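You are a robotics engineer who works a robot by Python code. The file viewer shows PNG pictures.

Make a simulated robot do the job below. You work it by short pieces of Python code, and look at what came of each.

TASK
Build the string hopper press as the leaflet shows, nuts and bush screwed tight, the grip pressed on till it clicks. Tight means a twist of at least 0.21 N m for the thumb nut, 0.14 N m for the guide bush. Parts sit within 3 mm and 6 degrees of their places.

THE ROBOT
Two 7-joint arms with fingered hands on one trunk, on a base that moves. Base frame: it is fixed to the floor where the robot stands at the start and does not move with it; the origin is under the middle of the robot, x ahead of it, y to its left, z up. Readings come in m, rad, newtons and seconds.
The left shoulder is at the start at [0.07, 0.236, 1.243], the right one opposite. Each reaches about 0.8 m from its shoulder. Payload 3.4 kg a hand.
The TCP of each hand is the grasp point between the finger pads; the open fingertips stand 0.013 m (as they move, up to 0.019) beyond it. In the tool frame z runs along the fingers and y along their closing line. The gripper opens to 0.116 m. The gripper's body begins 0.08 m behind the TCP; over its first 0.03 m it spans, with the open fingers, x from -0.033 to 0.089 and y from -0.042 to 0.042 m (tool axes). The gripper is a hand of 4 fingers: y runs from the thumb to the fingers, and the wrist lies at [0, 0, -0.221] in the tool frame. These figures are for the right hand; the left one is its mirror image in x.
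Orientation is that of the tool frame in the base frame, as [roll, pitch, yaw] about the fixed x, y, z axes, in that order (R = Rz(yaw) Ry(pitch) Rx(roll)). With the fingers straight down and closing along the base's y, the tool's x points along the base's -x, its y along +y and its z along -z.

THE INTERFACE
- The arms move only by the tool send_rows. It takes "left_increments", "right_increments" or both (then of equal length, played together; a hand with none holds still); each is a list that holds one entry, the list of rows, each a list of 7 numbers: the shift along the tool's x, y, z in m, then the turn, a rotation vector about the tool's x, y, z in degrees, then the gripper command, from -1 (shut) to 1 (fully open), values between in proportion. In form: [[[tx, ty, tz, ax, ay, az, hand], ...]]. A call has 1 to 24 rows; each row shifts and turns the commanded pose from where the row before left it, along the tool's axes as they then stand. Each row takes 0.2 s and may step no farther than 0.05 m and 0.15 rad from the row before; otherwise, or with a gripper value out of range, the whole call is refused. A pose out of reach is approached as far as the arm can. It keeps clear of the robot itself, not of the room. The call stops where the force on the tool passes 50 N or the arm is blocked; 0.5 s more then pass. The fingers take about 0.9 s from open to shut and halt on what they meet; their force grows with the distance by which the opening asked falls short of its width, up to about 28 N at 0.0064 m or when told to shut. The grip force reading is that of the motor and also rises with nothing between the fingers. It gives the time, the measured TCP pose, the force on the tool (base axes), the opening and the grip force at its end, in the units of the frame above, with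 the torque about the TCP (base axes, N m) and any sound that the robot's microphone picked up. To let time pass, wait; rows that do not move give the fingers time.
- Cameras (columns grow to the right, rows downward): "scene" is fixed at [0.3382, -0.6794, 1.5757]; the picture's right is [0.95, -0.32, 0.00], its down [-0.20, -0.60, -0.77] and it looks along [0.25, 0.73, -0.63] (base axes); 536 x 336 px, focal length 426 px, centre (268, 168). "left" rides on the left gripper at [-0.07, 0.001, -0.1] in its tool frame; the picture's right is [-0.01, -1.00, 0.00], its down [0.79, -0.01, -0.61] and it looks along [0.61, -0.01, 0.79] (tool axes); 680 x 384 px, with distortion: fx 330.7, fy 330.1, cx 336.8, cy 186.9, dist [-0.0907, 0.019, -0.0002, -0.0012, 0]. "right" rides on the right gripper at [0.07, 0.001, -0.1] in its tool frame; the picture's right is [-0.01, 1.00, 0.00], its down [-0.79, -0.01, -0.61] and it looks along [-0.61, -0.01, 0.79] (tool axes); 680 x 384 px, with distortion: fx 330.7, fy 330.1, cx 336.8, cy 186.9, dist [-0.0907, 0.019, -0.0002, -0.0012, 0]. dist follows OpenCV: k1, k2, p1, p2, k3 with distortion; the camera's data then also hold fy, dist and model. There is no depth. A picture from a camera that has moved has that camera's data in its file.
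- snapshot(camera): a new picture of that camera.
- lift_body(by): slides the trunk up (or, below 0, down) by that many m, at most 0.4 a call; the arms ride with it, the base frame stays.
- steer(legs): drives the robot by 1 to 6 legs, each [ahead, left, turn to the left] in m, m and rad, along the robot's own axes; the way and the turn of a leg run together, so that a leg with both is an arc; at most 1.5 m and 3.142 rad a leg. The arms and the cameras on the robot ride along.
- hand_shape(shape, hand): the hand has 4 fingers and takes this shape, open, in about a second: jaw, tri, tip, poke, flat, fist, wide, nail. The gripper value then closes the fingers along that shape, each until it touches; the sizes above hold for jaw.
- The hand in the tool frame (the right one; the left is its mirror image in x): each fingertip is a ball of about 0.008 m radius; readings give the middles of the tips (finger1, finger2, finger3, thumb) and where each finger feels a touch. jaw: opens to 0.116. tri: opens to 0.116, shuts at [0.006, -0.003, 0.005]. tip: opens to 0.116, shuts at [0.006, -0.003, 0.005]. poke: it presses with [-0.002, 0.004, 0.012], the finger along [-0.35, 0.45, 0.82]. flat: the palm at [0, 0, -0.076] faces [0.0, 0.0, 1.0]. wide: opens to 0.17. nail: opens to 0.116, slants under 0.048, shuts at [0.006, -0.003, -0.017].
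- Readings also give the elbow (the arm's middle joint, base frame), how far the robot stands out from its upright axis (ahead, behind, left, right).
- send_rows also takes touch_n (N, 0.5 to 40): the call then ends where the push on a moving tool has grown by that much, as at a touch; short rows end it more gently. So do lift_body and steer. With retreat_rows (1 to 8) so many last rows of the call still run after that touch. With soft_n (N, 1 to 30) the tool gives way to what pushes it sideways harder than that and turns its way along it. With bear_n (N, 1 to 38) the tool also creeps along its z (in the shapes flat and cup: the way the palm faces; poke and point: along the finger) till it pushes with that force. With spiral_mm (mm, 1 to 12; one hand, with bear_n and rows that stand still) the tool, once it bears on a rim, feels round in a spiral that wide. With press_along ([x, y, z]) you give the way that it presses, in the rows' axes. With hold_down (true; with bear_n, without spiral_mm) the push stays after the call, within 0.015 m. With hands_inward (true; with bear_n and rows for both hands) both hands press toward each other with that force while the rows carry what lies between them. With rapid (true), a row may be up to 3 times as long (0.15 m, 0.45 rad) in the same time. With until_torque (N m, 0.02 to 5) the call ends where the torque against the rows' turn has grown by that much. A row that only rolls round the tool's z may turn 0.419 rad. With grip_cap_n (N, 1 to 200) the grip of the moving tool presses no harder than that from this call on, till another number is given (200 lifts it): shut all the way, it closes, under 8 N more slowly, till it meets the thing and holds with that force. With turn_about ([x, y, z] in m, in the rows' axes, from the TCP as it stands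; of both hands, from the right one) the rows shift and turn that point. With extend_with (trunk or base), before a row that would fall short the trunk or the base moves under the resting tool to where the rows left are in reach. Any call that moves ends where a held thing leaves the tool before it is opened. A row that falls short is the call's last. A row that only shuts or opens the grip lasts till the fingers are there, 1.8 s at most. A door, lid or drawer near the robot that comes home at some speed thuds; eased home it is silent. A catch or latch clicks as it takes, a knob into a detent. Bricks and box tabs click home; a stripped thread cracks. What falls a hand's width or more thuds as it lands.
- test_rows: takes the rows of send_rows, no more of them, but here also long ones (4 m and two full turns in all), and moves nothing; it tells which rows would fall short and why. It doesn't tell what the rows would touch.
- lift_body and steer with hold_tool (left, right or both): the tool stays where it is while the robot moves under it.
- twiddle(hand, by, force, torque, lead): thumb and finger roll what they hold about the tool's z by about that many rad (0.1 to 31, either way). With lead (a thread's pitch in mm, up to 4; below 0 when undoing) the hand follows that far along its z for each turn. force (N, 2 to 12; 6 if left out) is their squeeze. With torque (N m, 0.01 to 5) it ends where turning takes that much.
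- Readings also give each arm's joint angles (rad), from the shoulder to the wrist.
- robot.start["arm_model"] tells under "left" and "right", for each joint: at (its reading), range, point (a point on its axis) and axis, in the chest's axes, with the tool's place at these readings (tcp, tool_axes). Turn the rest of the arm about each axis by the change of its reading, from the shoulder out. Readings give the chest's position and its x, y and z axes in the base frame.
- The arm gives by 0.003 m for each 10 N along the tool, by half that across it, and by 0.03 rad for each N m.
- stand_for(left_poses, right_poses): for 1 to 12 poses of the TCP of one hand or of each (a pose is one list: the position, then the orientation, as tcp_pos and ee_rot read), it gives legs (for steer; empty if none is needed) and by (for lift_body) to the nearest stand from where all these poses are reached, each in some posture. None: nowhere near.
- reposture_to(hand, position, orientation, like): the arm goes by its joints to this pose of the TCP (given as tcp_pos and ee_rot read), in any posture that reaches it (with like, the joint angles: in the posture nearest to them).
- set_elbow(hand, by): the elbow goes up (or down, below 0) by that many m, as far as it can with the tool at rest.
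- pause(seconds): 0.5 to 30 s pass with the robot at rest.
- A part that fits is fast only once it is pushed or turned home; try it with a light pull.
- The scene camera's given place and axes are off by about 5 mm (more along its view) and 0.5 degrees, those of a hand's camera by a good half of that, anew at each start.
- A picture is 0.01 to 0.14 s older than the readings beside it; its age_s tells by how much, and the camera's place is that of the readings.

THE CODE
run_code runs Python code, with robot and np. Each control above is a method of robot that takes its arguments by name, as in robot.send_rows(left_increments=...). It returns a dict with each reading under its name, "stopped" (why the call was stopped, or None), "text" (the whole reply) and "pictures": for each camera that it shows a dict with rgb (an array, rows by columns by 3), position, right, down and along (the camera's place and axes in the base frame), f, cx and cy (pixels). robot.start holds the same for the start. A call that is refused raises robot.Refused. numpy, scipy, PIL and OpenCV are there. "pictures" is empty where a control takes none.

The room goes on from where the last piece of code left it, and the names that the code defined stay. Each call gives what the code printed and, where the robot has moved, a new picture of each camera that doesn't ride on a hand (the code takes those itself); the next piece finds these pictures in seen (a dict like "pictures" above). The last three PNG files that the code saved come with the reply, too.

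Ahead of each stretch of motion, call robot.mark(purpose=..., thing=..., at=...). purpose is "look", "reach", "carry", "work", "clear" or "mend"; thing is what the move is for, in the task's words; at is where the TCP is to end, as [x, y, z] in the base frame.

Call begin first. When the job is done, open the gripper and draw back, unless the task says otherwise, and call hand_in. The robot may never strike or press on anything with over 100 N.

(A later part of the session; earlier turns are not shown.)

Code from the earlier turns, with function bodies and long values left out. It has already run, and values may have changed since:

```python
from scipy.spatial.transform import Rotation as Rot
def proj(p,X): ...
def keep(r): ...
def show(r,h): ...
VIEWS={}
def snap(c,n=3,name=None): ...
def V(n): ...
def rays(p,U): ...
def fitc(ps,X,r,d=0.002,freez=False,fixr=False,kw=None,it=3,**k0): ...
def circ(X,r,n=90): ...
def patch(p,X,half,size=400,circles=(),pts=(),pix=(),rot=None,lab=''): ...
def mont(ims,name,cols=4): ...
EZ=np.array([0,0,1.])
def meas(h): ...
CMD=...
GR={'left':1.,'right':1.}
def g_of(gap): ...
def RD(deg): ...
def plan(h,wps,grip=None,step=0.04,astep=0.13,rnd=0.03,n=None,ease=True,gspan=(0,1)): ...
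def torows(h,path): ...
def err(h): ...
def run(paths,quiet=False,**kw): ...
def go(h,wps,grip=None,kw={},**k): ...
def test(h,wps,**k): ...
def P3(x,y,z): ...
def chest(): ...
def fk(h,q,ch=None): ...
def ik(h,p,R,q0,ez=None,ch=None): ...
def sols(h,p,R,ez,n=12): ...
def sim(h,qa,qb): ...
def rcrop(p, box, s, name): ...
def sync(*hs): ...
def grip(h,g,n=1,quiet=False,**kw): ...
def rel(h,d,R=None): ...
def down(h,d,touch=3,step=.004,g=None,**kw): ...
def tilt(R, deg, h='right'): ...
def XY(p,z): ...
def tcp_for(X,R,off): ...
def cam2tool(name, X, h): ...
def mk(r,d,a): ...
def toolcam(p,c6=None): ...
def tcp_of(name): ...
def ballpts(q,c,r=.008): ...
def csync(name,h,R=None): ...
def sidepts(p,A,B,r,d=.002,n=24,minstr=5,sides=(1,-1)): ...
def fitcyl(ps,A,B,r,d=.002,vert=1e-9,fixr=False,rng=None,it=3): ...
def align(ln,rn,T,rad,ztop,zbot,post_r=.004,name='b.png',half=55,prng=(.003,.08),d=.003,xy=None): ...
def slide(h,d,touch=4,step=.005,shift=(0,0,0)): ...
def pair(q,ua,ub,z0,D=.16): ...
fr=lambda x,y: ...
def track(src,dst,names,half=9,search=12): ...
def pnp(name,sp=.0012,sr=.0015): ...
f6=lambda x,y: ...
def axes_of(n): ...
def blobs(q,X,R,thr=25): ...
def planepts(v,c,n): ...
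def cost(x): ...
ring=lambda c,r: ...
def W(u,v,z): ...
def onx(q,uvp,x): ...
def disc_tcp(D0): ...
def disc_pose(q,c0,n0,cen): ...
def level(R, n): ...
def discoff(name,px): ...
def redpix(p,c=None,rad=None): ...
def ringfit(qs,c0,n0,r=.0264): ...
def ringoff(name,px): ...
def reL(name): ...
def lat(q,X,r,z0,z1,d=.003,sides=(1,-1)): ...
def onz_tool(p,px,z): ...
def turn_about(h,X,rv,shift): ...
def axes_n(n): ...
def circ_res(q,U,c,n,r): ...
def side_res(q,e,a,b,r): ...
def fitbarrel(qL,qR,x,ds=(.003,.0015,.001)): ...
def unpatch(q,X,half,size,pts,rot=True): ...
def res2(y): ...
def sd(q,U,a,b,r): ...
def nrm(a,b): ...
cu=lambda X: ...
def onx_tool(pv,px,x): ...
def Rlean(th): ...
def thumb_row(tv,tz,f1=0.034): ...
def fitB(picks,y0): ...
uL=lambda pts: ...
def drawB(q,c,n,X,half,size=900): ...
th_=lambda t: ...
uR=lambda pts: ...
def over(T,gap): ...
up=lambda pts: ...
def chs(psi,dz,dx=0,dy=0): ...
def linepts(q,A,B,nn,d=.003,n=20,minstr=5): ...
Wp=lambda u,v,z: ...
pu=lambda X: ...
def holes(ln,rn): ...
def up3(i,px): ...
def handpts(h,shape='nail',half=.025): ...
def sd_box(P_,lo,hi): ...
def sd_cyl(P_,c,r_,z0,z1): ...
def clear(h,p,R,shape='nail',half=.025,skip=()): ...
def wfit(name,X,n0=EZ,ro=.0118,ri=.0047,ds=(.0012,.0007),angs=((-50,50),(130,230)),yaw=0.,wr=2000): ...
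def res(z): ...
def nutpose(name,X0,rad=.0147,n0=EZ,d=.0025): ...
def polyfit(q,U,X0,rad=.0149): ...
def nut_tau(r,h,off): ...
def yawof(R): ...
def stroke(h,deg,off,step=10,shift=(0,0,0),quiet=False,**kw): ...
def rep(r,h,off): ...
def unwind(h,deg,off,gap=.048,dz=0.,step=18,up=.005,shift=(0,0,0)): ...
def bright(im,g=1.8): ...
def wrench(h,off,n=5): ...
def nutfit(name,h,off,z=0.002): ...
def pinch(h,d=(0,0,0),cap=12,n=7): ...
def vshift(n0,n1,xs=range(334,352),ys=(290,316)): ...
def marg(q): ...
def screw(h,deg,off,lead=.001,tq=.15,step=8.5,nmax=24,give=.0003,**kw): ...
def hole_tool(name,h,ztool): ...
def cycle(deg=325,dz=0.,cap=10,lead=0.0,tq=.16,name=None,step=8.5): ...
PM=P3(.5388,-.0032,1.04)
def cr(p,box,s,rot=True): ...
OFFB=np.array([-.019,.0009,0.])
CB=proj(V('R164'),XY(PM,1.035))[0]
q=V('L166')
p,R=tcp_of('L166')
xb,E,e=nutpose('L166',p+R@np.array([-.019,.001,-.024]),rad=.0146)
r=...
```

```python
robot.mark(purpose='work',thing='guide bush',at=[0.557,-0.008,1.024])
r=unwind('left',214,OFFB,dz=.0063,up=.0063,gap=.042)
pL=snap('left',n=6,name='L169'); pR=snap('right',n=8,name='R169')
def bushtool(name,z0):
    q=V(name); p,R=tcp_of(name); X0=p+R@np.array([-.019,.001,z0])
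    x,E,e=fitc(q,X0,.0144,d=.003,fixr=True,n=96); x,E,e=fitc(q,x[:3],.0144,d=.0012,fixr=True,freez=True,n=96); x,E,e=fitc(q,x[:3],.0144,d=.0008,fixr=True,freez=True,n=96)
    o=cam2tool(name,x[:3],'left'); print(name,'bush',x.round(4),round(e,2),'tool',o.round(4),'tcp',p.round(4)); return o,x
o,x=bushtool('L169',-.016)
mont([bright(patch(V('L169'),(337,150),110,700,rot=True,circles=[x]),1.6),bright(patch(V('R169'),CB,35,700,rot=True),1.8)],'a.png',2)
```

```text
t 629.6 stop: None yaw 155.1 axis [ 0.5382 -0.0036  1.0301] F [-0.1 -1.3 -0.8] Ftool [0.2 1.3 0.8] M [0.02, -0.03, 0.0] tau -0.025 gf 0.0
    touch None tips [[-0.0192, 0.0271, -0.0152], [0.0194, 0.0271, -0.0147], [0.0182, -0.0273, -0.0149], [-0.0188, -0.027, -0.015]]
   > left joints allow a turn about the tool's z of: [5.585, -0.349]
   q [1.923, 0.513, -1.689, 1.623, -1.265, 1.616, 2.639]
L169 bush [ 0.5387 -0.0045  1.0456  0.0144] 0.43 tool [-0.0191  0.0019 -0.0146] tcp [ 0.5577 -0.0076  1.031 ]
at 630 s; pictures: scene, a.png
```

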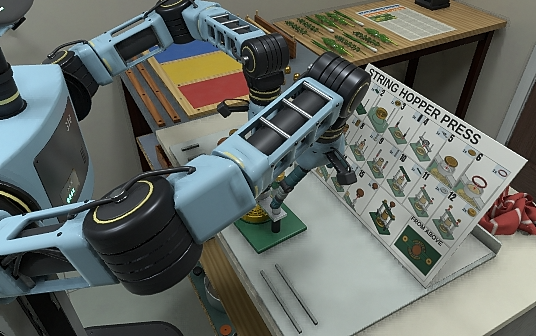

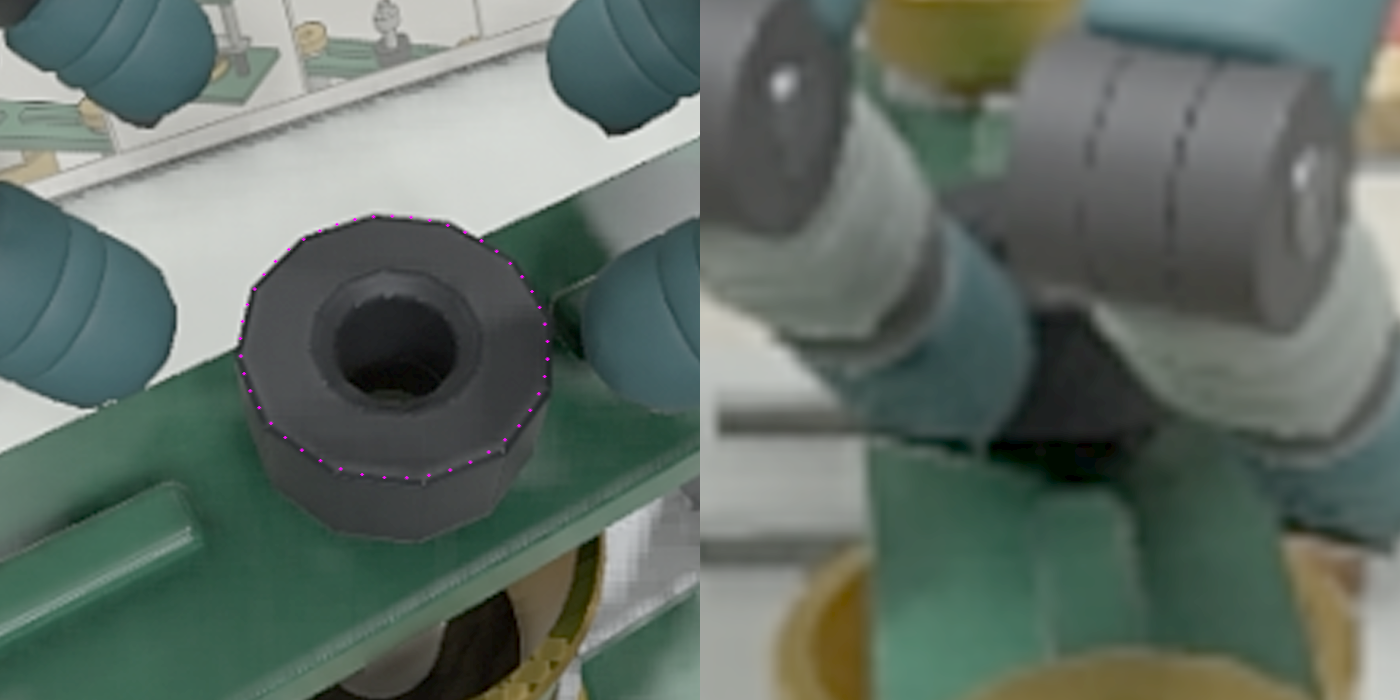

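```python
def pinchB(d,cap=8,n=7):
    d=np.array(d,float)
    rows=[[*map(float,d*.6),0,0,0,g_of(.040)],[*map(float,d*.4),0,0,0,g_of(.036)]]+[[0,0,0,0,0,0,-1]]*n
    r=robot.send_rows(left_increments=[rows],grip_cap_n=cap); keep(r); GR['left']=-1; sync('left'); rep(r,'left',OFFB); return r
r=pinchB((-.0001,.0009,.0063))
pL=snap('left',n=4,name='L170'); o,x=bushtool('L170',-.021)
if np.hypot(*r['left_force'][:2])<3.5: r=screw('left',315,OFFB,lead=0.,tq=.13)
pL=snap('left',n=6,name='L171'); pR=snap('right',n=8,name='R171'); o,x=bushtool('L171',-.02)
mont([bright(patch(V('L171'),(337,150),110,700,rot=True,circles=[x]),1.6),bright(patch(V('R171'),CB,35,700,rot=True),1.8)],'a.png',2)
```

```text
t 632.6 stop: None yaw 155.0 axis [ 0.5387 -0.0041  1.0237] F [ 0.6 -0.5  0.7] Ftool [ 0.7  0.3 -0.7] M [0.01, 0.01, 0.02] tau 0.013 gf 6.6
    touch [[-0.0186, 0.0161, -0.017], None, None, [-0.0196, -0.0142, -0.0189]] tips [[-0.0181, 0.022, -0.0172], [0.0194, 0.007, -0.0192], [0.0194, -0.0052, -0.0196], [-0.0191, -0.0203, -0.0181]]
   > left joints allow a turn about the tool's z of: [5.585, -0.349]
L170 bush [ 0.5393 -0.003   1.0459  0.0144] 0.55 tool [-0.0193  0.0014 -0.0205] tcp [ 0.5582 -0.0066  1.0254]
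t 636.9 stop: None yaw -2.6 axis [ 0.5383 -0.0043  1.0244] F [-2.7  1.2 -0.8] Ftool [2.5 1.5 0.8] M [0.02, 0.01, 0.03] tau -0.001 gf 8.5
    touch [[-0.0183, 0.0162, -0.0166], None, None, [-0.0198, -0.0143, -0.019]] tips [[-0.0181, 0.022, -0.0172], [0.0189, 0.0062, -0.0187], [0.0187, -0.0053, -0.0176], [-0.0191, -0.0203, -0.0181]]
   > left joints allow a turn about the tool's z of: [2.967, -2.967]
t 641.3 stop: None yaw -160.1 axis [ 0.5392 -0.0036  1.0239] F [ 2.2  0.  -0.1] Ftool [1.9 1.1 0.1] M [0.03, 0.03, 0.06] tau 0.038 gf 4.5
    touch [[-0.018, 0.0167, -0.0179], None, None, [-0.0187, -0.0142, -0.0178]] tips [[-0.019, 0.0206, -0.0178], [0.0189, 0.0062, -0.0187], [0.0194, -0.0057, -0.0185], [-0.0191, -0.0203, -0.0181]]
   > left joints allow a turn about the tool's z of: [0.175, -5.934]
L171 bush [ 0.5389 -0.0031  1.0449  0.0144] 0.48 tool [-0.019   0.0016 -0.0204] tcp [0.5547 0.0076 1.0245]
at 641 s; pictures: scene, a.png
```

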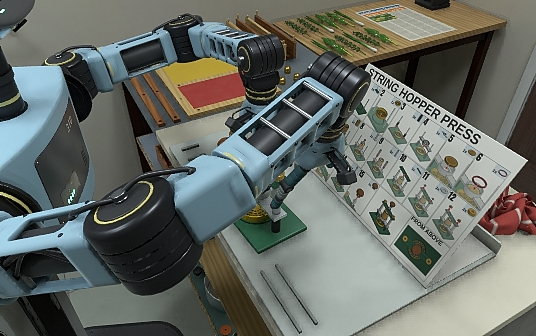

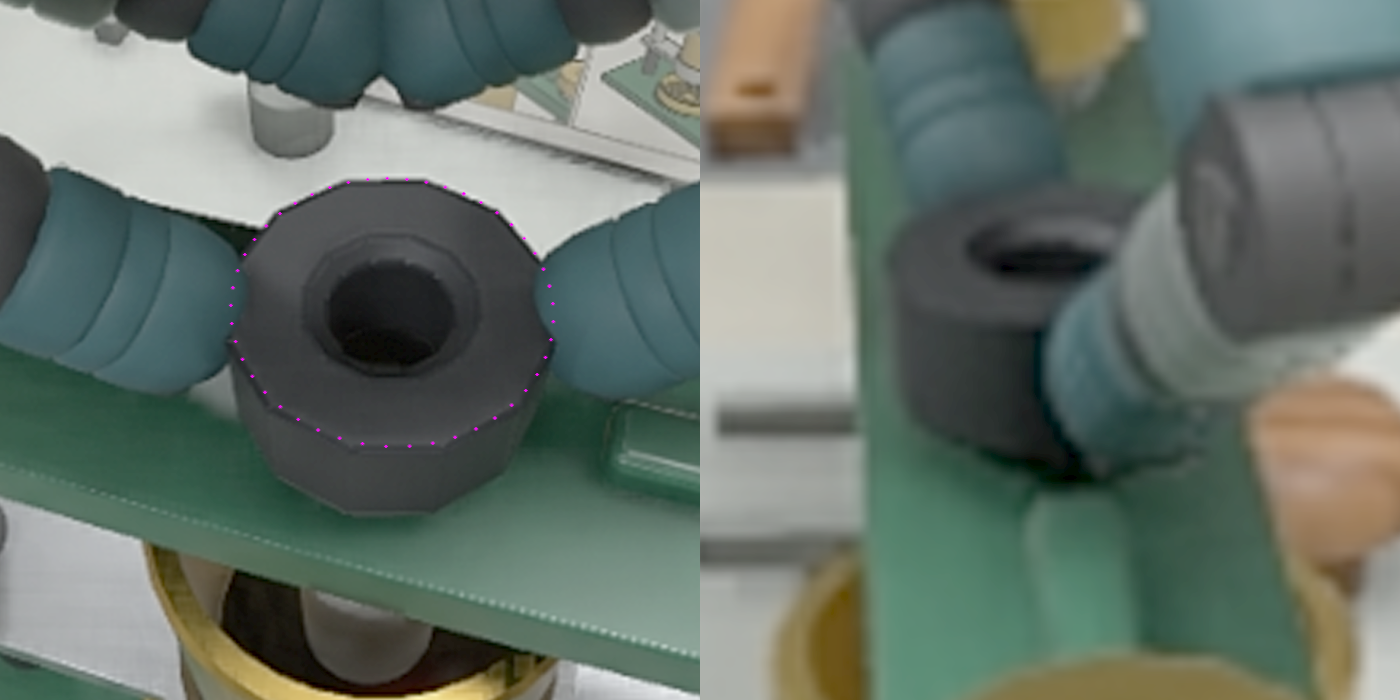

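```python
def cycleB(k,ztcp=1.0234,cap=8,deg=315,back=315,tq=.13):
    robot.mark(purpose='work',thing='guide bush',at=[0.555,0.007,float(ztcp)])
    r=unwind('left',back,OFFB,dz=.006,up=.006,gap=.042)
    pL=snap('left',n=6,name='L%d'%k); o,x=bushtool('L%d'%k,ZB-.0)
    dz=.006+ (ZT[0]-ztcp); ZT[0]=ztcp
    r=pinchB((float(np.clip(o[0]+.0192,-.002,.002)),float(np.clip(o[1]-.0012,-.002,.002)),dz),cap=cap)
    if np.hypot(*r['left_force'][:2])<3.5 and r['left_force'][2]<8: r=screw('left',deg,OFFB,lead=0.,tq=tq)
    pL=snap('left',n=6,name='L%d'%(k+1)); pR=snap('right',n=8,name='R%d'%(k+1)); o2,x=bushtool('L%d'%(k+1),o[2]-dz+.001)
    mont([bright(patch(V('L%d'%(k+1)),(337,150),110,700,rot=True,circles=[x]),1.6),bright(patch(V('R%d'%(k+1)),CB,35,700,rot=True),1.8)],'a.png',2)
    return r
ZT=[1.0238]; ZB=-.0138
r=cycleB(172,1.0235)
```

```text
t 646.9 stop: None yaw 155.1 axis [ 0.5382 -0.0038  1.0298] F [-0.1  0.3 -1.1] Ftool [-0.2 -0.3  1.1] M [-0.02, 0.03, 0.01] tau 0.015 gf 0.0
    touch None tips [[-0.0199, 0.0268, -0.0145], [0.0189, 0.0255, -0.0152], [0.0185, -0.0269, -0.0142], [-0.0193, -0.0266, -0.0152]]
   > left joints allow a turn about the tool's z of: [5.585, -0.349]
   q [1.951, 0.51, -1.717, 1.627, -1.244, 1.599, 2.635]
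L172 bush [ 0.5387 -0.0028  1.0452  0.0144] 0.53 tool [-0.0179  0.001  -0.0135] tcp [ 0.5563 -0.0064  1.0318]
t 649.6 stop: None yaw 154.9 axis [ 0.5393 -0.0029  1.0239] F [-0.1 -0.1 -0.1] Ftool [-0.1  0.1  0.1] M [-0.05, -0.04, 0.01] tau 0.008 gf 7.8
    touch [[-0.0184, 0.0164, -0.0177], None, None, [-0.0195, -0.0141, -0.0182]] tips [[-0.0189, 0.0218, -0.0185], [0.0194, 0.0058, -0.0191], [0.0181, -0.0056, -0.0188], [-0.0199, -0.019, -0.0178]]
   > left joints allow a turn about the tool's z of: [5.585, -0.349]
t 653.9 stop: None yaw -2.4 axis [ 0.5379 -0.0033  1.0237] F [0.3 0.2 0. ] Ftool [-0.3  0.2 -0. ] M [-0.04, 0.0, 0.03] tau 0.027 gf 8.7
    touch [[-0.0187, 0.0156, -0.0172], None, None, [-0.0197, -0.0141, -0.0176]] tips [[-0.0189, 0.0218, -0.0185], [0.0194, 0.0058, -0.0191], [0.0181, -0.0056, -0.0188], [-0.0199, -0.019, -0.0178]]
   > left joints allow a turn about the tool's z of: [2.967, -2.967]
t 658.3 stop: None yaw -160.3 axis [ 0.5392 -0.0044  1.0236] F [-4.1  0.6 -0.4] Ftool [-3.3 -2.5  0.4] M [-0.01, -0.08, -0.02] tau 0.031 gf 8.1
    touch [[-0.019, 0.015, -0.0179], None, None, [-0.0194, -0.0137, -0.0175]] tips [[-0.0187, 0.0211, -0.0174], [0.0194, 0.0058, -0.0191], [0.0181, -0.0056, -0.0188], [-0.0192, -0.0199, -0.0172]]
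   > left joints allow a turn about the tool's z of: [0.175, -5.934]
L173 bush [ 0.5396 -0.0026  1.0426  0.0144] 0.46 tool [-0.019   0.0011 -0.019 ] tcp [0.5556 0.0077 1.0236]
at 658 s; pictures: scene, a.png
```

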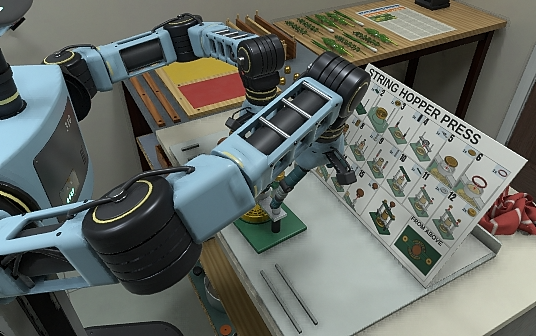

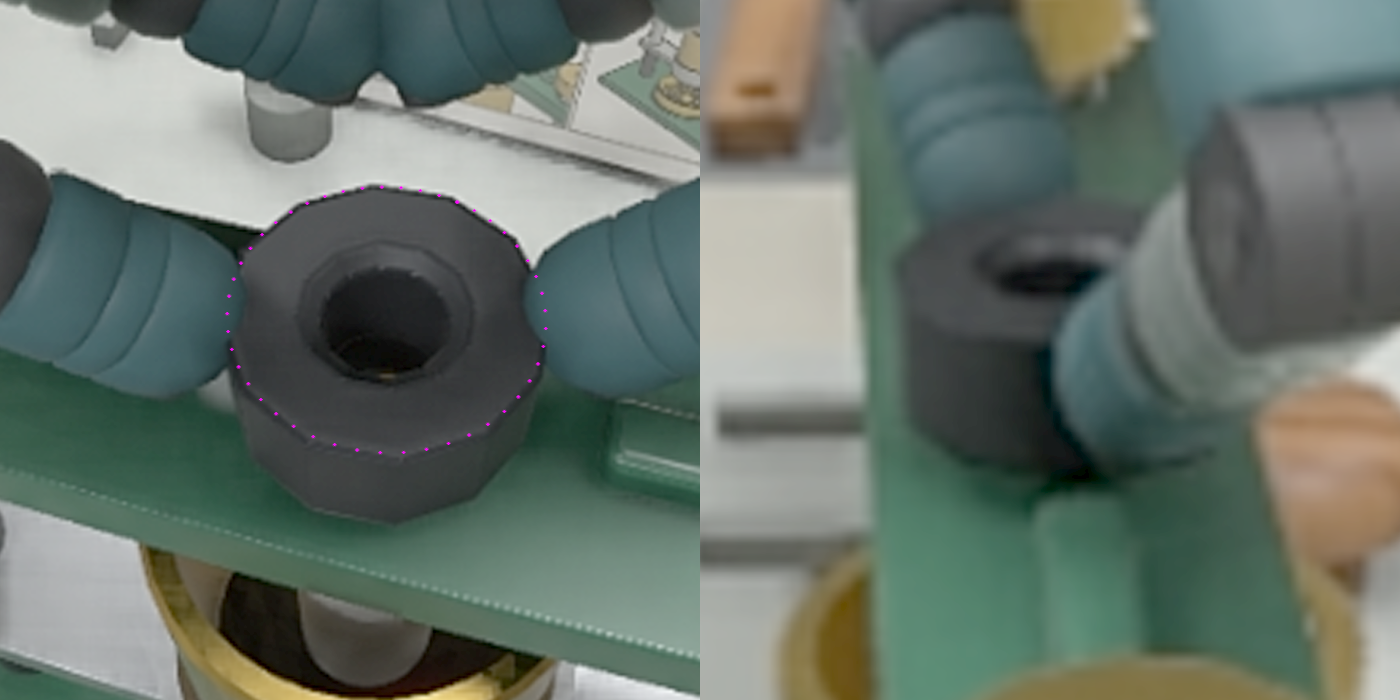

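```python
ZB=-.0125
r=cycleB(174,1.0232,cap=7)
```

```text
t 663.8 stop: None yaw 155.0 axis [ 0.5391 -0.0018  1.0303] F [ 0.6  0.1 -0.2] Ftool [ 0.6 -0.3  0.2] M [0.04, 0.04, -0.03] tau -0.026 gf 0.1
    touch None tips [[-0.0192, 0.026, -0.0145], [0.0195, 0.0266, -0.0155], [0.0193, -0.027, -0.0144], [-0.019, -0.0274, -0.015]]
   > left joints allow a turn about the tool's z of: [5.585, -0.349]
   q [1.951, 0.513, -1.719, 1.63, -1.248, 1.595, 2.632]
L174 bush [ 0.5396 -0.0043  1.0443  0.0144] 0.51 tool [-0.0191  0.0022 -0.0122] tcp [ 0.5587 -0.0073  1.0323]
t 666.7 stop: None yaw 154.9 axis [ 0.5381 -0.0048  1.0233] F [-1.3 -0.6 -0.4] Ftool [-1.1  0.9  0.4] M [-0.02, -0.08, 0.0] tau -0.017 gf 7.2
    touch [[-0.0187, 0.0146, -0.0169], None, None, [-0.0192, -0.014, -0.0184]] tips [[-0.0187, 0.0198, -0.0184], [0.0185, 0.0062, -0.0188], [0.0194, -0.0057, -0.0187], [-0.0189, -0.0212, -0.018]]
   > left joints allow a turn about the tool's z of: [5.585, -0.349]
t 671.1 stop: None yaw -2.4 axis [ 0.5386 -0.0046  1.0232] F [-3.9  1.4  0.3] Ftool [ 3.7  1.9 -0.3] M [-0.09, -0.06, 0.06] tau 0.021 gf 6.9
    touch [[-0.0188, 0.0148, -0.017], None, None, [-0.0184, -0.0136, -0.0183]] tips [[-0.0193, 0.0213, -0.0172], [0.0185, 0.0062, -0.0188], [0.0194, -0.0057, -0.0187], [-0.0187, -0.0208, -0.0177]]
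   > left joints allow a turn about the tool's z of: [2.967, -2.967]
t 675.4 stop: None yaw -159.8 axis [ 0.5391 -0.0034  1.0225] F [2.  0.1 0. ] Ftool [ 1.8  0.9 -0. ] M [0.04, 0.03, 0.07] tau 0.051 gf 7.1
    touch [[-0.0192, 0.0155, -0.0165], None, None, [-0.0184, -0.0133, -0.0177]] tips [[-0.0193, 0.0213, -0.0172], [0.0185, 0.0062, -0.0188], [0.0194, -0.0057, -0.0187], [-0.0187, -0.0208, -0.0177]]
   > left joints allow a turn about the tool's z of: [0.175, -5.934]
L175 bush [ 0.5388 -0.0034  1.042   0.0144] 0.57 tool [-0.0192  0.0011 -0.0183] tcp [0.5549 0.0071 1.0237]
at 675 s; pictures: scene, a.png
```

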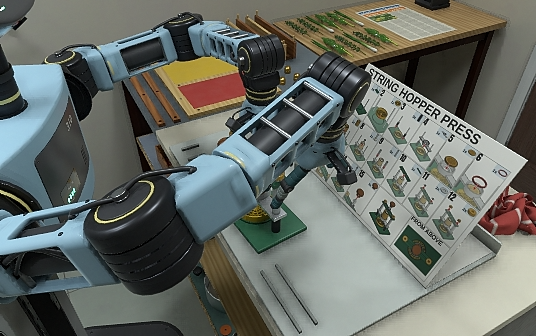

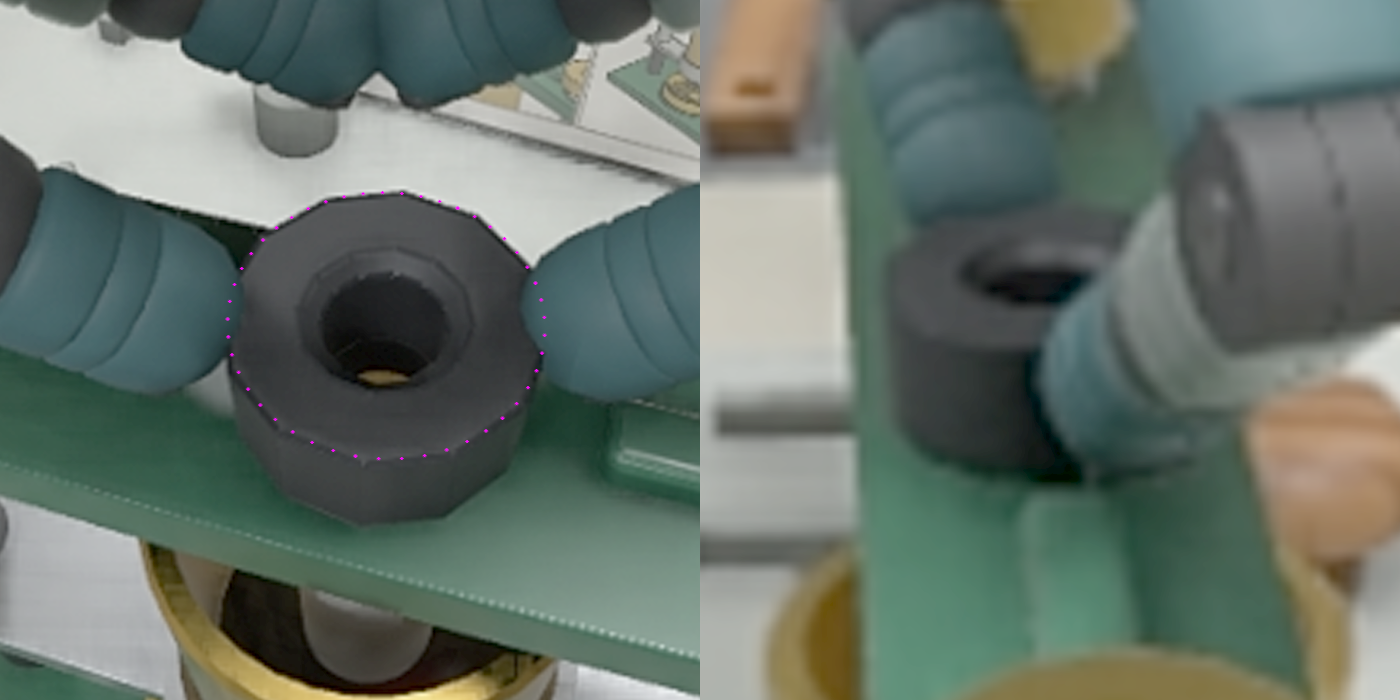

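```python
ZB=-.0115
r=cycleB(176,1.0231,cap=6)
```

```text
t 681.1 stop: None yaw 155.3 axis [ 0.5379 -0.0042  1.0292] F [-0.3 -0.5  0.2] Ftool [-0.2  0.6 -0.2] M [-0.02, 0.0, 0.02] tau 0.009 gf 0.0
    touch None tips [[-0.019, 0.0274, -0.015], [0.0194, 0.0276, -0.0148], [0.0183, -0.0273, -0.0153], [-0.0193, -0.027, -0.0148]]
   > left joints allow a turn about the tool's z of: [5.585, -0.349]
   q [1.969, 0.51, -1.742, 1.63, -1.23, 1.58, 2.632]
L176 bush [ 0.5397 -0.0029  1.0422  0.0144] 0.52 tool [-0.018   0.001  -0.0114] tcp [ 0.5574 -0.0066  1.0309]
t 684.0 stop: None yaw 155.3 axis [ 0.5389 -0.0038  1.0238] F [ 0.2 -0.6  0.1] Ftool [ 0.3  0.5 -0.1] M [0.0, 0.0, 0.05] tau 0.040 gf 5.9
    touch [[-0.0191, 0.0147, -0.0168], None, None, [-0.0178, -0.0142, -0.0168]] tips [[-0.0187, 0.0205, -0.0175], [0.0188, 0.0071, -0.0192], [0.0194, -0.0058, -0.0184], [-0.0186, -0.0197, -0.0182]]
   > left joints allow a turn about the tool's z of: [5.585, -0.349]
t 688.3 stop: None yaw -2.6 axis [ 0.5384 -0.0032  1.024 ] F [-2.6  0.5  0.1] Ftool [ 2.5  0.8 -0.1] M [-0.03, -0.02, 0.07] tau 0.052 gf 6.3
    touch [[-0.0191, 0.016, -0.0158], None, None, [-0.0175, -0.0141, -0.0158]] tips [[-0.019, 0.022, -0.0168], [0.0188, 0.0071, -0.0192], [0.0194, -0.0058, -0.0184], [-0.0186, -0.0197, -0.0182]]
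   > left joints allow a turn about the tool's z of: [2.967, -3.491]
t 692.6 stop: None yaw -159.6 axis [ 0.5385 -0.0037  1.024 ] F [1.  0.5 1.2] Ftool [ 1.1  0.1 -1.2] M [-0.04, 0.0, 0.02] tau 0.018 gf 5.5
    touch [[-0.0191, 0.0144, -0.0157], None, None, [-0.0184, -0.0148, -0.0157]] tips [[-0.0192, 0.0214, -0.0182], [0.0188, 0.0071, -0.0192], [0.0194, -0.0058, -0.0184], [-0.0186, -0.0197, -0.0182]]
   > left joints allow a turn about the tool's z of: [0.175, -5.934]
L177 bush [ 0.5381 -0.0031  1.0403  0.0144] 0.55 tool [-0.0184  0.001  -0.0161] tcp [0.5534 0.007  1.0242]
at 693 s; pictures: scene, a.png
```

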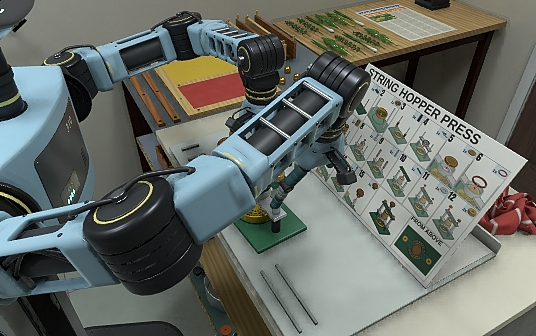

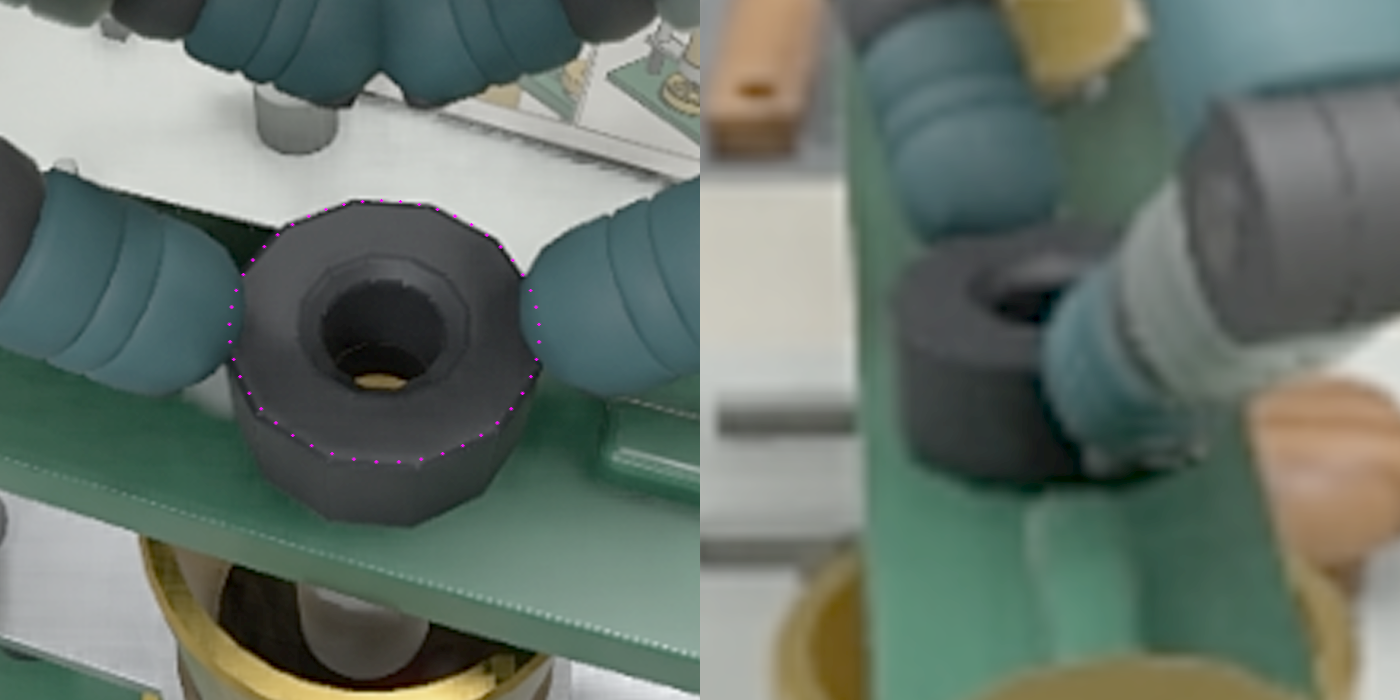

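```python
ZB=-.0102
r=cycleB(178,1.0226,cap=6,tq=.10)
```

```text
t 698.5 stop: None yaw 155.3 axis [ 0.5389 -0.005   1.0304] F [ 0.4 -0.5  0.6] Ftool [ 0.5  0.4 -0.6] M [0.02, 0.0, -0.04] tau -0.048 gf 0.1
    touch None tips [[-0.0187, 0.0265, -0.0149], [0.0192, 0.0273, -0.0147], [0.0193, -0.0272, -0.0158], [-0.0188, -0.0269, -0.0147]]
   > left joints allow a turn about the tool's z of: [5.585, -0.349]
   q [1.984, 0.499, -1.763, 1.621, -1.213, 1.569, 2.627]
L178 bush [ 0.5393 -0.0033  1.0404  0.0144] 0.45 tool [-0.0188 -0.0003 -0.0101] tcp [ 0.5574 -0.0085  1.0303]
t 701.1 stop: None yaw 155.2 axis [ 0.5384 -0.0025  1.0216] F [ 0.1  0.5 -0.8] Ftool [-0.  -0.5  0.8] M [-0.01, -0.01, 0.01] tau 0.020 gf 6.4
    touch [[-0.0192, 0.0162, -0.0176], None, None, [-0.0185, -0.013, -0.0174]] tips [[-0.0192, 0.0221, -0.0182], [0.0177, 0.006, -0.0181], [0.0194, -0.0055, -0.0179], [-0.0183, -0.0186, -0.0174]]
   > left joints allow a turn about the tool's z of: [5.585, -0.349]
t 705.4 stop: None yaw -2.2 axis [ 0.5397 -0.0034  1.0229] F [-0.3  0.4  1.7] Ftool [ 0.2  0.4 -1.7] M [0.01, -0.02, 0.07] tau 0.062 gf 5.6
    touch [[-0.0187, 0.0162, -0.0159], None, None, [-0.0187, -0.0137, -0.0157]] tips [[-0.019, 0.0204, -0.0182], [0.0187, 0.0059, -0.0184], [0.0194, -0.0055, -0.0179], [-0.0183, -0.0186, -0.0174]]
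   > left joints allow a turn about the tool's z of: [2.967, -3.491]
t 709.8 stop: None yaw -160.1 axis [ 0.5383 -0.003   1.0283] F [-2.9  1.   9.4] Ftool [-2.  -2.3 -9.4] M [-0.05, 0.15, 0.06] tau 0.106 gf 6.4
    touch [[-0.0183, 0.0154, -0.0114], None, None, [-0.0186, -0.0141, -0.0122]] tips [[-0.019, 0.019, -0.0191], [0.0195, 0.0061, -0.0181], [0.0194, -0.0055, -0.0179], [-0.0191, -0.0173, -0.0185]]
   > left joints allow a turn about the tool's z of: [0.175, -5.934]
halt
L179 bush [ 0.5374 -0.0026  1.0405  0.0144] 0.49 tool [-0.0184  0.0018 -0.0124] tcp [0.5525 0.0081 1.0281]
at 710 s; pictures: scene, a.png
```

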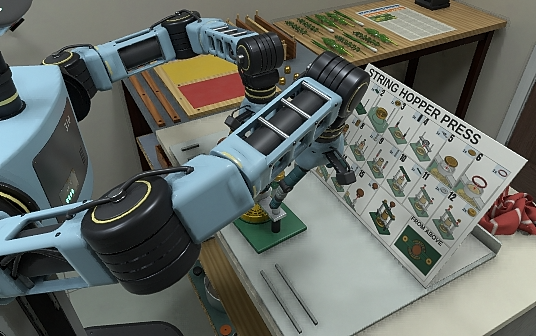

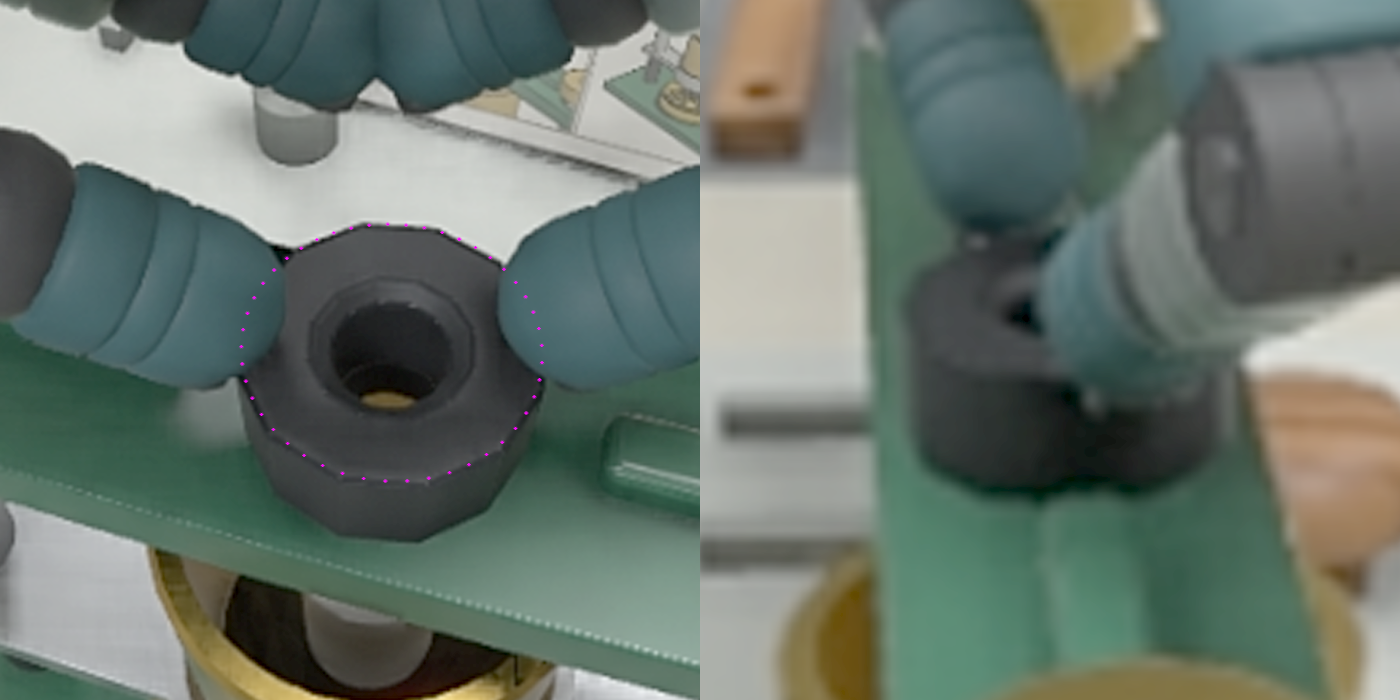

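```python
BC=P3(.5387,-.0033,1.039); PINL=np.array([-.0186,.0009,.004])
def RT(y,t=13): return tilt(RD(y),t,'left')
print((RT(-55)@np.array([.038,0,0]))[2])
p,R=meas('left'); g=g_of(.042)
tgB=tcp_for(XY(BC,1.0345),RT(-55),PINL)
robot.mark(purpose='work',thing='guide bush',at=list(map(float,tgB)))
r=robot.send_rows(left_increments=[[[0,0,-.003,0,0,0,g],[0,0,-.004,0,0,0,g],[0,0,-.002,0,0,0,g]]]); keep(r); GR['left']=g; sync('left'); rep(r,'left',OFFB)
wps=[(tcp_for(XY(BC,z),RT(y,t),[-.0186,.0009,0]),RT(y,t)) for y,t,z in ((-135,3,1.040),(-110,6,1.045),(-82,10,1.050),(-55,13,1.054))]
path=plan('left',wps,rnd=.005,step=.02); print(len(path),robot.test_rows(left_increments=[torows('left',path)])['text'])
r=run({'left':path})
r=robot.hand_shape(shape='tip',hand='left'); keep(r); GR['left']=1.; show(r,'left')
pL=snap('left',n=6,name='L180'); pR=snap('right',n=8,name='R180')
def topfit(name,X0,rad=.0144,d=.003):
    q=V(name); x,E,e=fitc(q,X0,rad,d=d,fixr=True,n=96); x,E,e=fitc(q,x[:3],rad,d=.0012,fixr=True,freez=True,n=96); x,E,e=fitc(q,x[:3],rad,d=.0008,fixr=True,freez=True,n=96)
    p,R=tcp_of(name); print(name,'top',x.round(4),round(e,2),'tool',cam2tool(name,x[:3],VIEWS[name]['cam']).round(4),'tcp',p.round(4)); return x
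x=topfit('L180',BC)
mont([bright(patch(V('L180'),x[:3],110,700,rot=True,circles=[x]),1.6),bright(patch(V('R180'),CB,35,700,rot=True),1.8)],'a.png',2)
```

```text
0.00854814006506687
t 710.9 stop: None yaw -160.0 axis [ 0.5407 -0.0035  1.0321] F [-0.9  0.6  0. ] Ftool [-0.5 -1.  -0. ] M [-0.01, 0.01, 0.02] tau 0.039 gf 0.0
    touch None tips [[-0.0192, 0.0274, -0.0155], [0.0191, 0.0261, -0.0155], [0.019, -0.0264, -0.015], [-0.0198, -0.0268, -0.0146]]
   > left joints allow a turn about the tool's z of: [0.175, -5.934]
16 every row is in reach
left fingertips at the last pose, as now bent (base frame): [[0.558, 0.013, 1.069], [0.531, 0.039, 1.077], [0.494, 0.002, 1.077], [0.52, -0.024, 1.069]]
t 714.6 stop: None | left pos [0.5225, 0.0105, 1.0597] rot [-3.136, -0.229, 2.35] F [-0.1, 0.4, 0.0] M [0.05, 0.0, 0.0] gap 0.042 gf 0.1 q [2.007, 0.433, -1.731, 1.529, -1.061, 1.812, -1.037]
   > left joints allow a turn about the tool's z of: [1.92, -4.363]
   err mm,mrad [-2.8  1.6  1.5] [-2.3  5.4  0.3]
t 715.5 stop: None | left pos [0.5226, 0.0104, 1.0599] rot [-3.136, -0.229, 2.35] F [-0.4, -0.3, -0.1] M [-0.01, 0.01, 0.01] gap 0.1127 gf 0.0 q [2.007, 0.433, -1.73, 1.529, -1.061, 1.812, -1.037]
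L180 top [ 0.5393 -0.0042  1.0416  0.0144] 0.43 tool [-0.0239  0.0026  0.0139] tcp [0.5234 0.0083 1.0606]
at 716 s; pictures: scene, a.png
```

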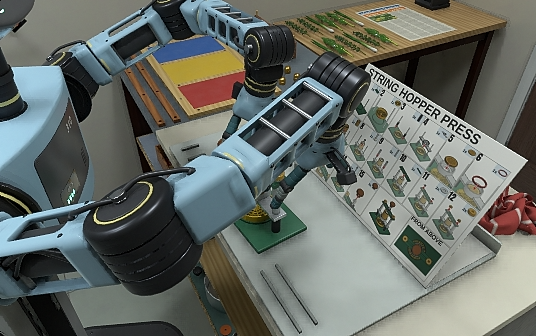

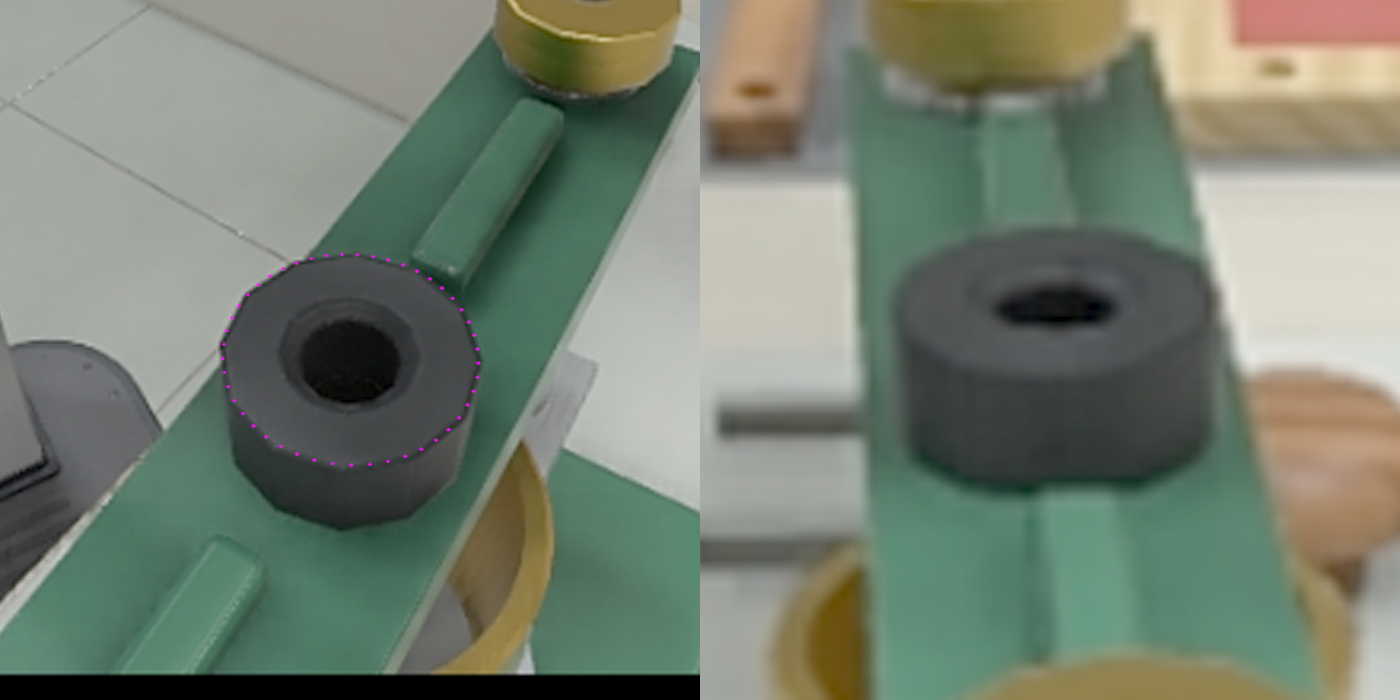

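```python
q0=V('R164'); q1=dict(q0); q1['acc']=V('R180')['acc']; q1['rgb']=V('R180')['rgb']
hr,Eh,e=fitc(q0,XY(PM,1.0268),.0085,d=.002,n=72)
xt,Et,e=fitc(q1,XY(hr,1.0395),.0145,d=.002,n=96); xt,Et,e=fitc(q1,xt[:3],xt[3],d=.001,n=96)
c_=proj(q1,xt[:3])[0]; D=rays(q1,c_[None])[0]; t=((hr[:2]-q1['position'][:2])@D[:2])/(D[:2]@D[:2]); print('hole',hr.round(4),'top centre',(q1['position']+D*t).round(4),xt.round(4))
zt=(q1['position']+D*t)[2]
mont([bright(patch(q1,CB,30,800,rot=True,circles=[[hr[0],hr[1],zt,.0145],[hr[0],hr[1],1.0268,.0145]]),2.0)],'a.png',2)
```

```text
hole [ 0.5397 -0.0032  1.0268  0.0084] top centre [ 0.5395 -0.0032  1.0402] [ 0.5393 -0.0017  1.0395  0.015 ]
at 716 s; pictures: a.png
```

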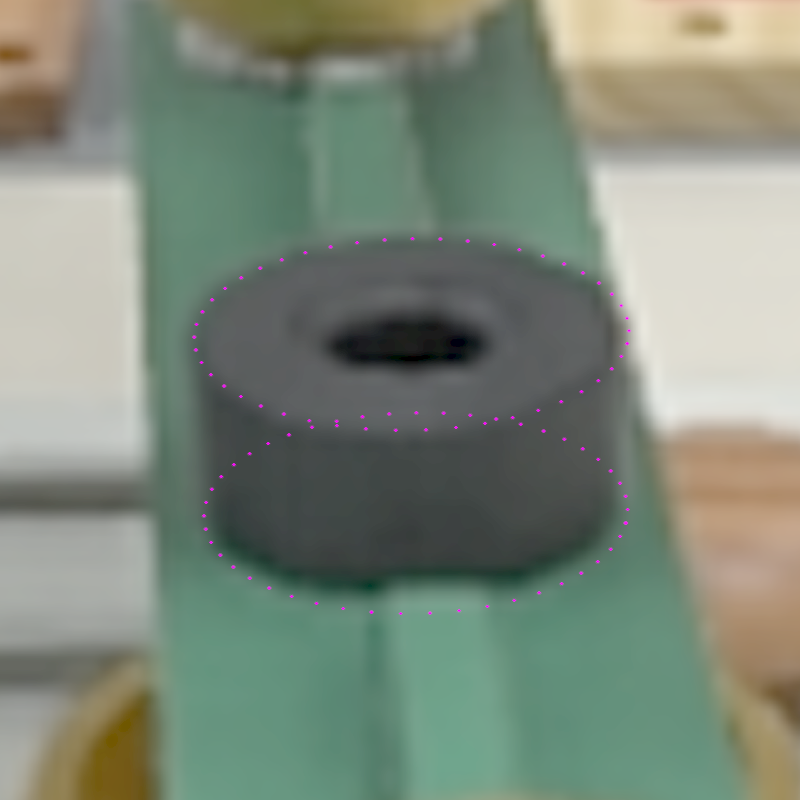

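```python
BC=P3(.5392,-.0036,1.0402)
csync('L180','left'); CMD['left']=(CMD['left'][0],RT(-55))
Rt=RT(-62); tg=tcp_for(XY(BC,1.039),Rt,PINL); p=CMD['left'][0]
r=go('left',[(tg+EZ*.012,Rt),(tg,Rt)],grip=g_of(.042),step=.008,rnd=.004,gspan=(0,.6))
pL=snap('left',n=6,name='L181'); pR=snap('right',n=8,name='R181')
x=topfit('L181',BC); p,R=tcp_of('L181'); print('pinch - top',((p+R@PINL-x[:3])*1000).round(1), r['left_fingertips'])
mont([bright(patch(V('L181'),x[:3],110,700,rot=True,circles=[x]),1.6),bright(patch(V('R181'),CB,35,700,rot=True),1.8)],'a.png',2)
```

```text
t 717.0 stop: None | left pos [0.528, 0.0112, 1.0452] rot [-3.139, -0.223, 2.232] F [-0.6, -0.6, 0.2] M [-0.01, -0.01, 0.0] gap 0.0467 gf 2.4 q [2.0, 0.431, -1.761, 1.546, -1.094, 1.784, -1.159]
   > left joints allow a turn about the tool's z of: [1.92, -4.538]
   err mm,mrad [ 0.   1.7 -1.9] [-4.6 -0.4  3.8]
L181 top [ 0.5383 -0.0042  1.0409  0.0144] 0.45 tool [-0.0188 -0.0003  0.0007] tcp [0.5274 0.0103 1.0458]
pinch - top [ 0.4  1.5 -3.2] [[-0.0186, 0.0322, 0.0044], [0.019, 0.0325, 0.0042], [0.0191, -0.0331, 0.0051], [-0.0177, -0.031, 0.0049]]
at 717 s; pictures: scene, a.png
```

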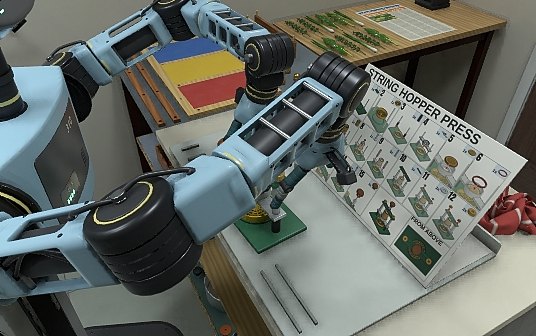

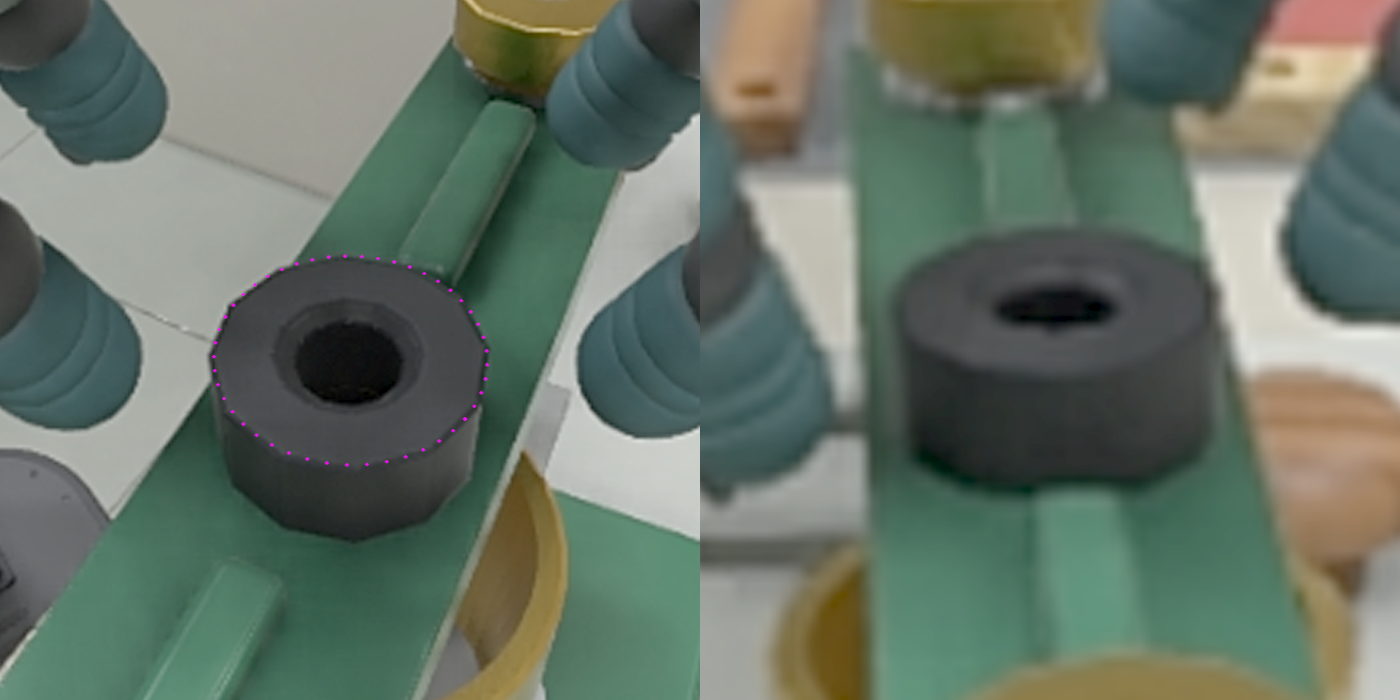

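```python
def vturn(deg,step=3,tq=None,g=-1,**kw):
    p,R=CMD['left']; X=p+R@PINL; n=int(np.ceil(abs(deg)/step)); path=[]
    for i in range(n):
        Q=Rot.from_rotvec([0,0,-np.radians(deg)*(i+1)/n]).as_matrix(); path.append((X+Q@(p-X),Q@R,g))
    if tq: kw['until_torque']=tq
    r=run({'left':path},quiet=True,**kw); rep(r,'left',PINL); return r
p,R=CMD['left']; p=p+np.array([-.0004,-.0015,-.001])
r=run({'left':[(p,R,g_of(.03))]+[(p,R,-1)]*7},quiet=True,grip_cap_n=17); rep(r,'left',PINL)
pL=snap('left',n=6,name='L182'); x=topfit('L182',BC); p,R=tcp_of('L182'); print('pinch - top',((p+R@PINL-x[:3])*1000).round(1))
if np.hypot(*r['left_force'][:2])<3.5: r=vturn(24,tq=.2)
F,M,t1=wrench('left',PINL,3)
pL=snap('left',n=6,name='L183'); pR=snap('right',n=8,name='R183'); x=topfit('L183',BC); p,R=tcp_of('L183'); print('pinch - top',((p+R@PINL-x[:3])*1000).round(1))
mont([bright(patch(V('L182'),(337,130),80,500,rot=True),1.8),bright(patch(V('L183'),(337,130),80,500,rot=True),1.8),bright(patch(V('R183'),CB,35,500,rot=True),1.8)],'a.png',3)
```

```text
t 719.6 stop: None yaw -61.5 axis [ 0.5393 -0.0036  1.0354] F [ 0.1 -0.4  0.4] Ftool [-0.3 -0.2 -0.5] M [-0.05, -0.03, 0.02] tau 0.023 gf 0.0
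    touch None tips [[-0.0197, 0.0234, 0.0054], [0.0193, 0.0039, 0.0056], [0.019, -0.0136, 0.0039], [-0.0189, -0.0223, 0.0045]]
   > left joints allow a turn about the tool's z of: [1.92, -4.538]
L182 top [ 0.5368 -0.003   1.0403  0.0144] 0.53 tool [-0.0169  0.001   0.001 ] tcp [0.526  0.0091 1.045 ]
pinch - top [ 0.6 -0.9 -3.3]
t 722.6 stop: stopped in row 8 (left hand): the torque grew by the amount asked; the commanded pose is now the measured one yaw -83.9 axis [ 0.5393 -0.0039  1.0357] F [-0.8 -0.2 -0.5] Ftool [-0.1 -0.8  0.5] M [0.06, -0.04, 0.16] tau 0.174 gf 16.5
    touch [[-0.0174, 0.0155, 0.0043], None, None, [-0.0206, -0.0148, 0.0026]] tips [[-0.0196, 0.0197, 0.0038], [0.0201, 0.0024, 0.0037], [0.0192, -0.0069, 0.004], [-0.0193, -0.018, 0.0029]]
   > left joints allow a turn about the tool's z of: [1.396, -4.887]
   > stopped in row 8 (left hand): the torque grew by the amount asked; the commanded pose is now the measured one
F [-1.19 -0.11  0.13] Ftool [ 0.23 -1.18 -0.07] M [ 0.063 -0.007  0.157] Mz [0.15, 0.17, 0.15] tau 0.177
L183 top [ 0.5386 -0.0028  1.0404  0.0144] 0.55 tool [-0.0175  0.0007 -0.0002] tcp [0.5333 0.0135 1.0442]
pinch - top [ 0.2 -0.  -4.4]
at 724 s; pictures: scene, a.png
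```

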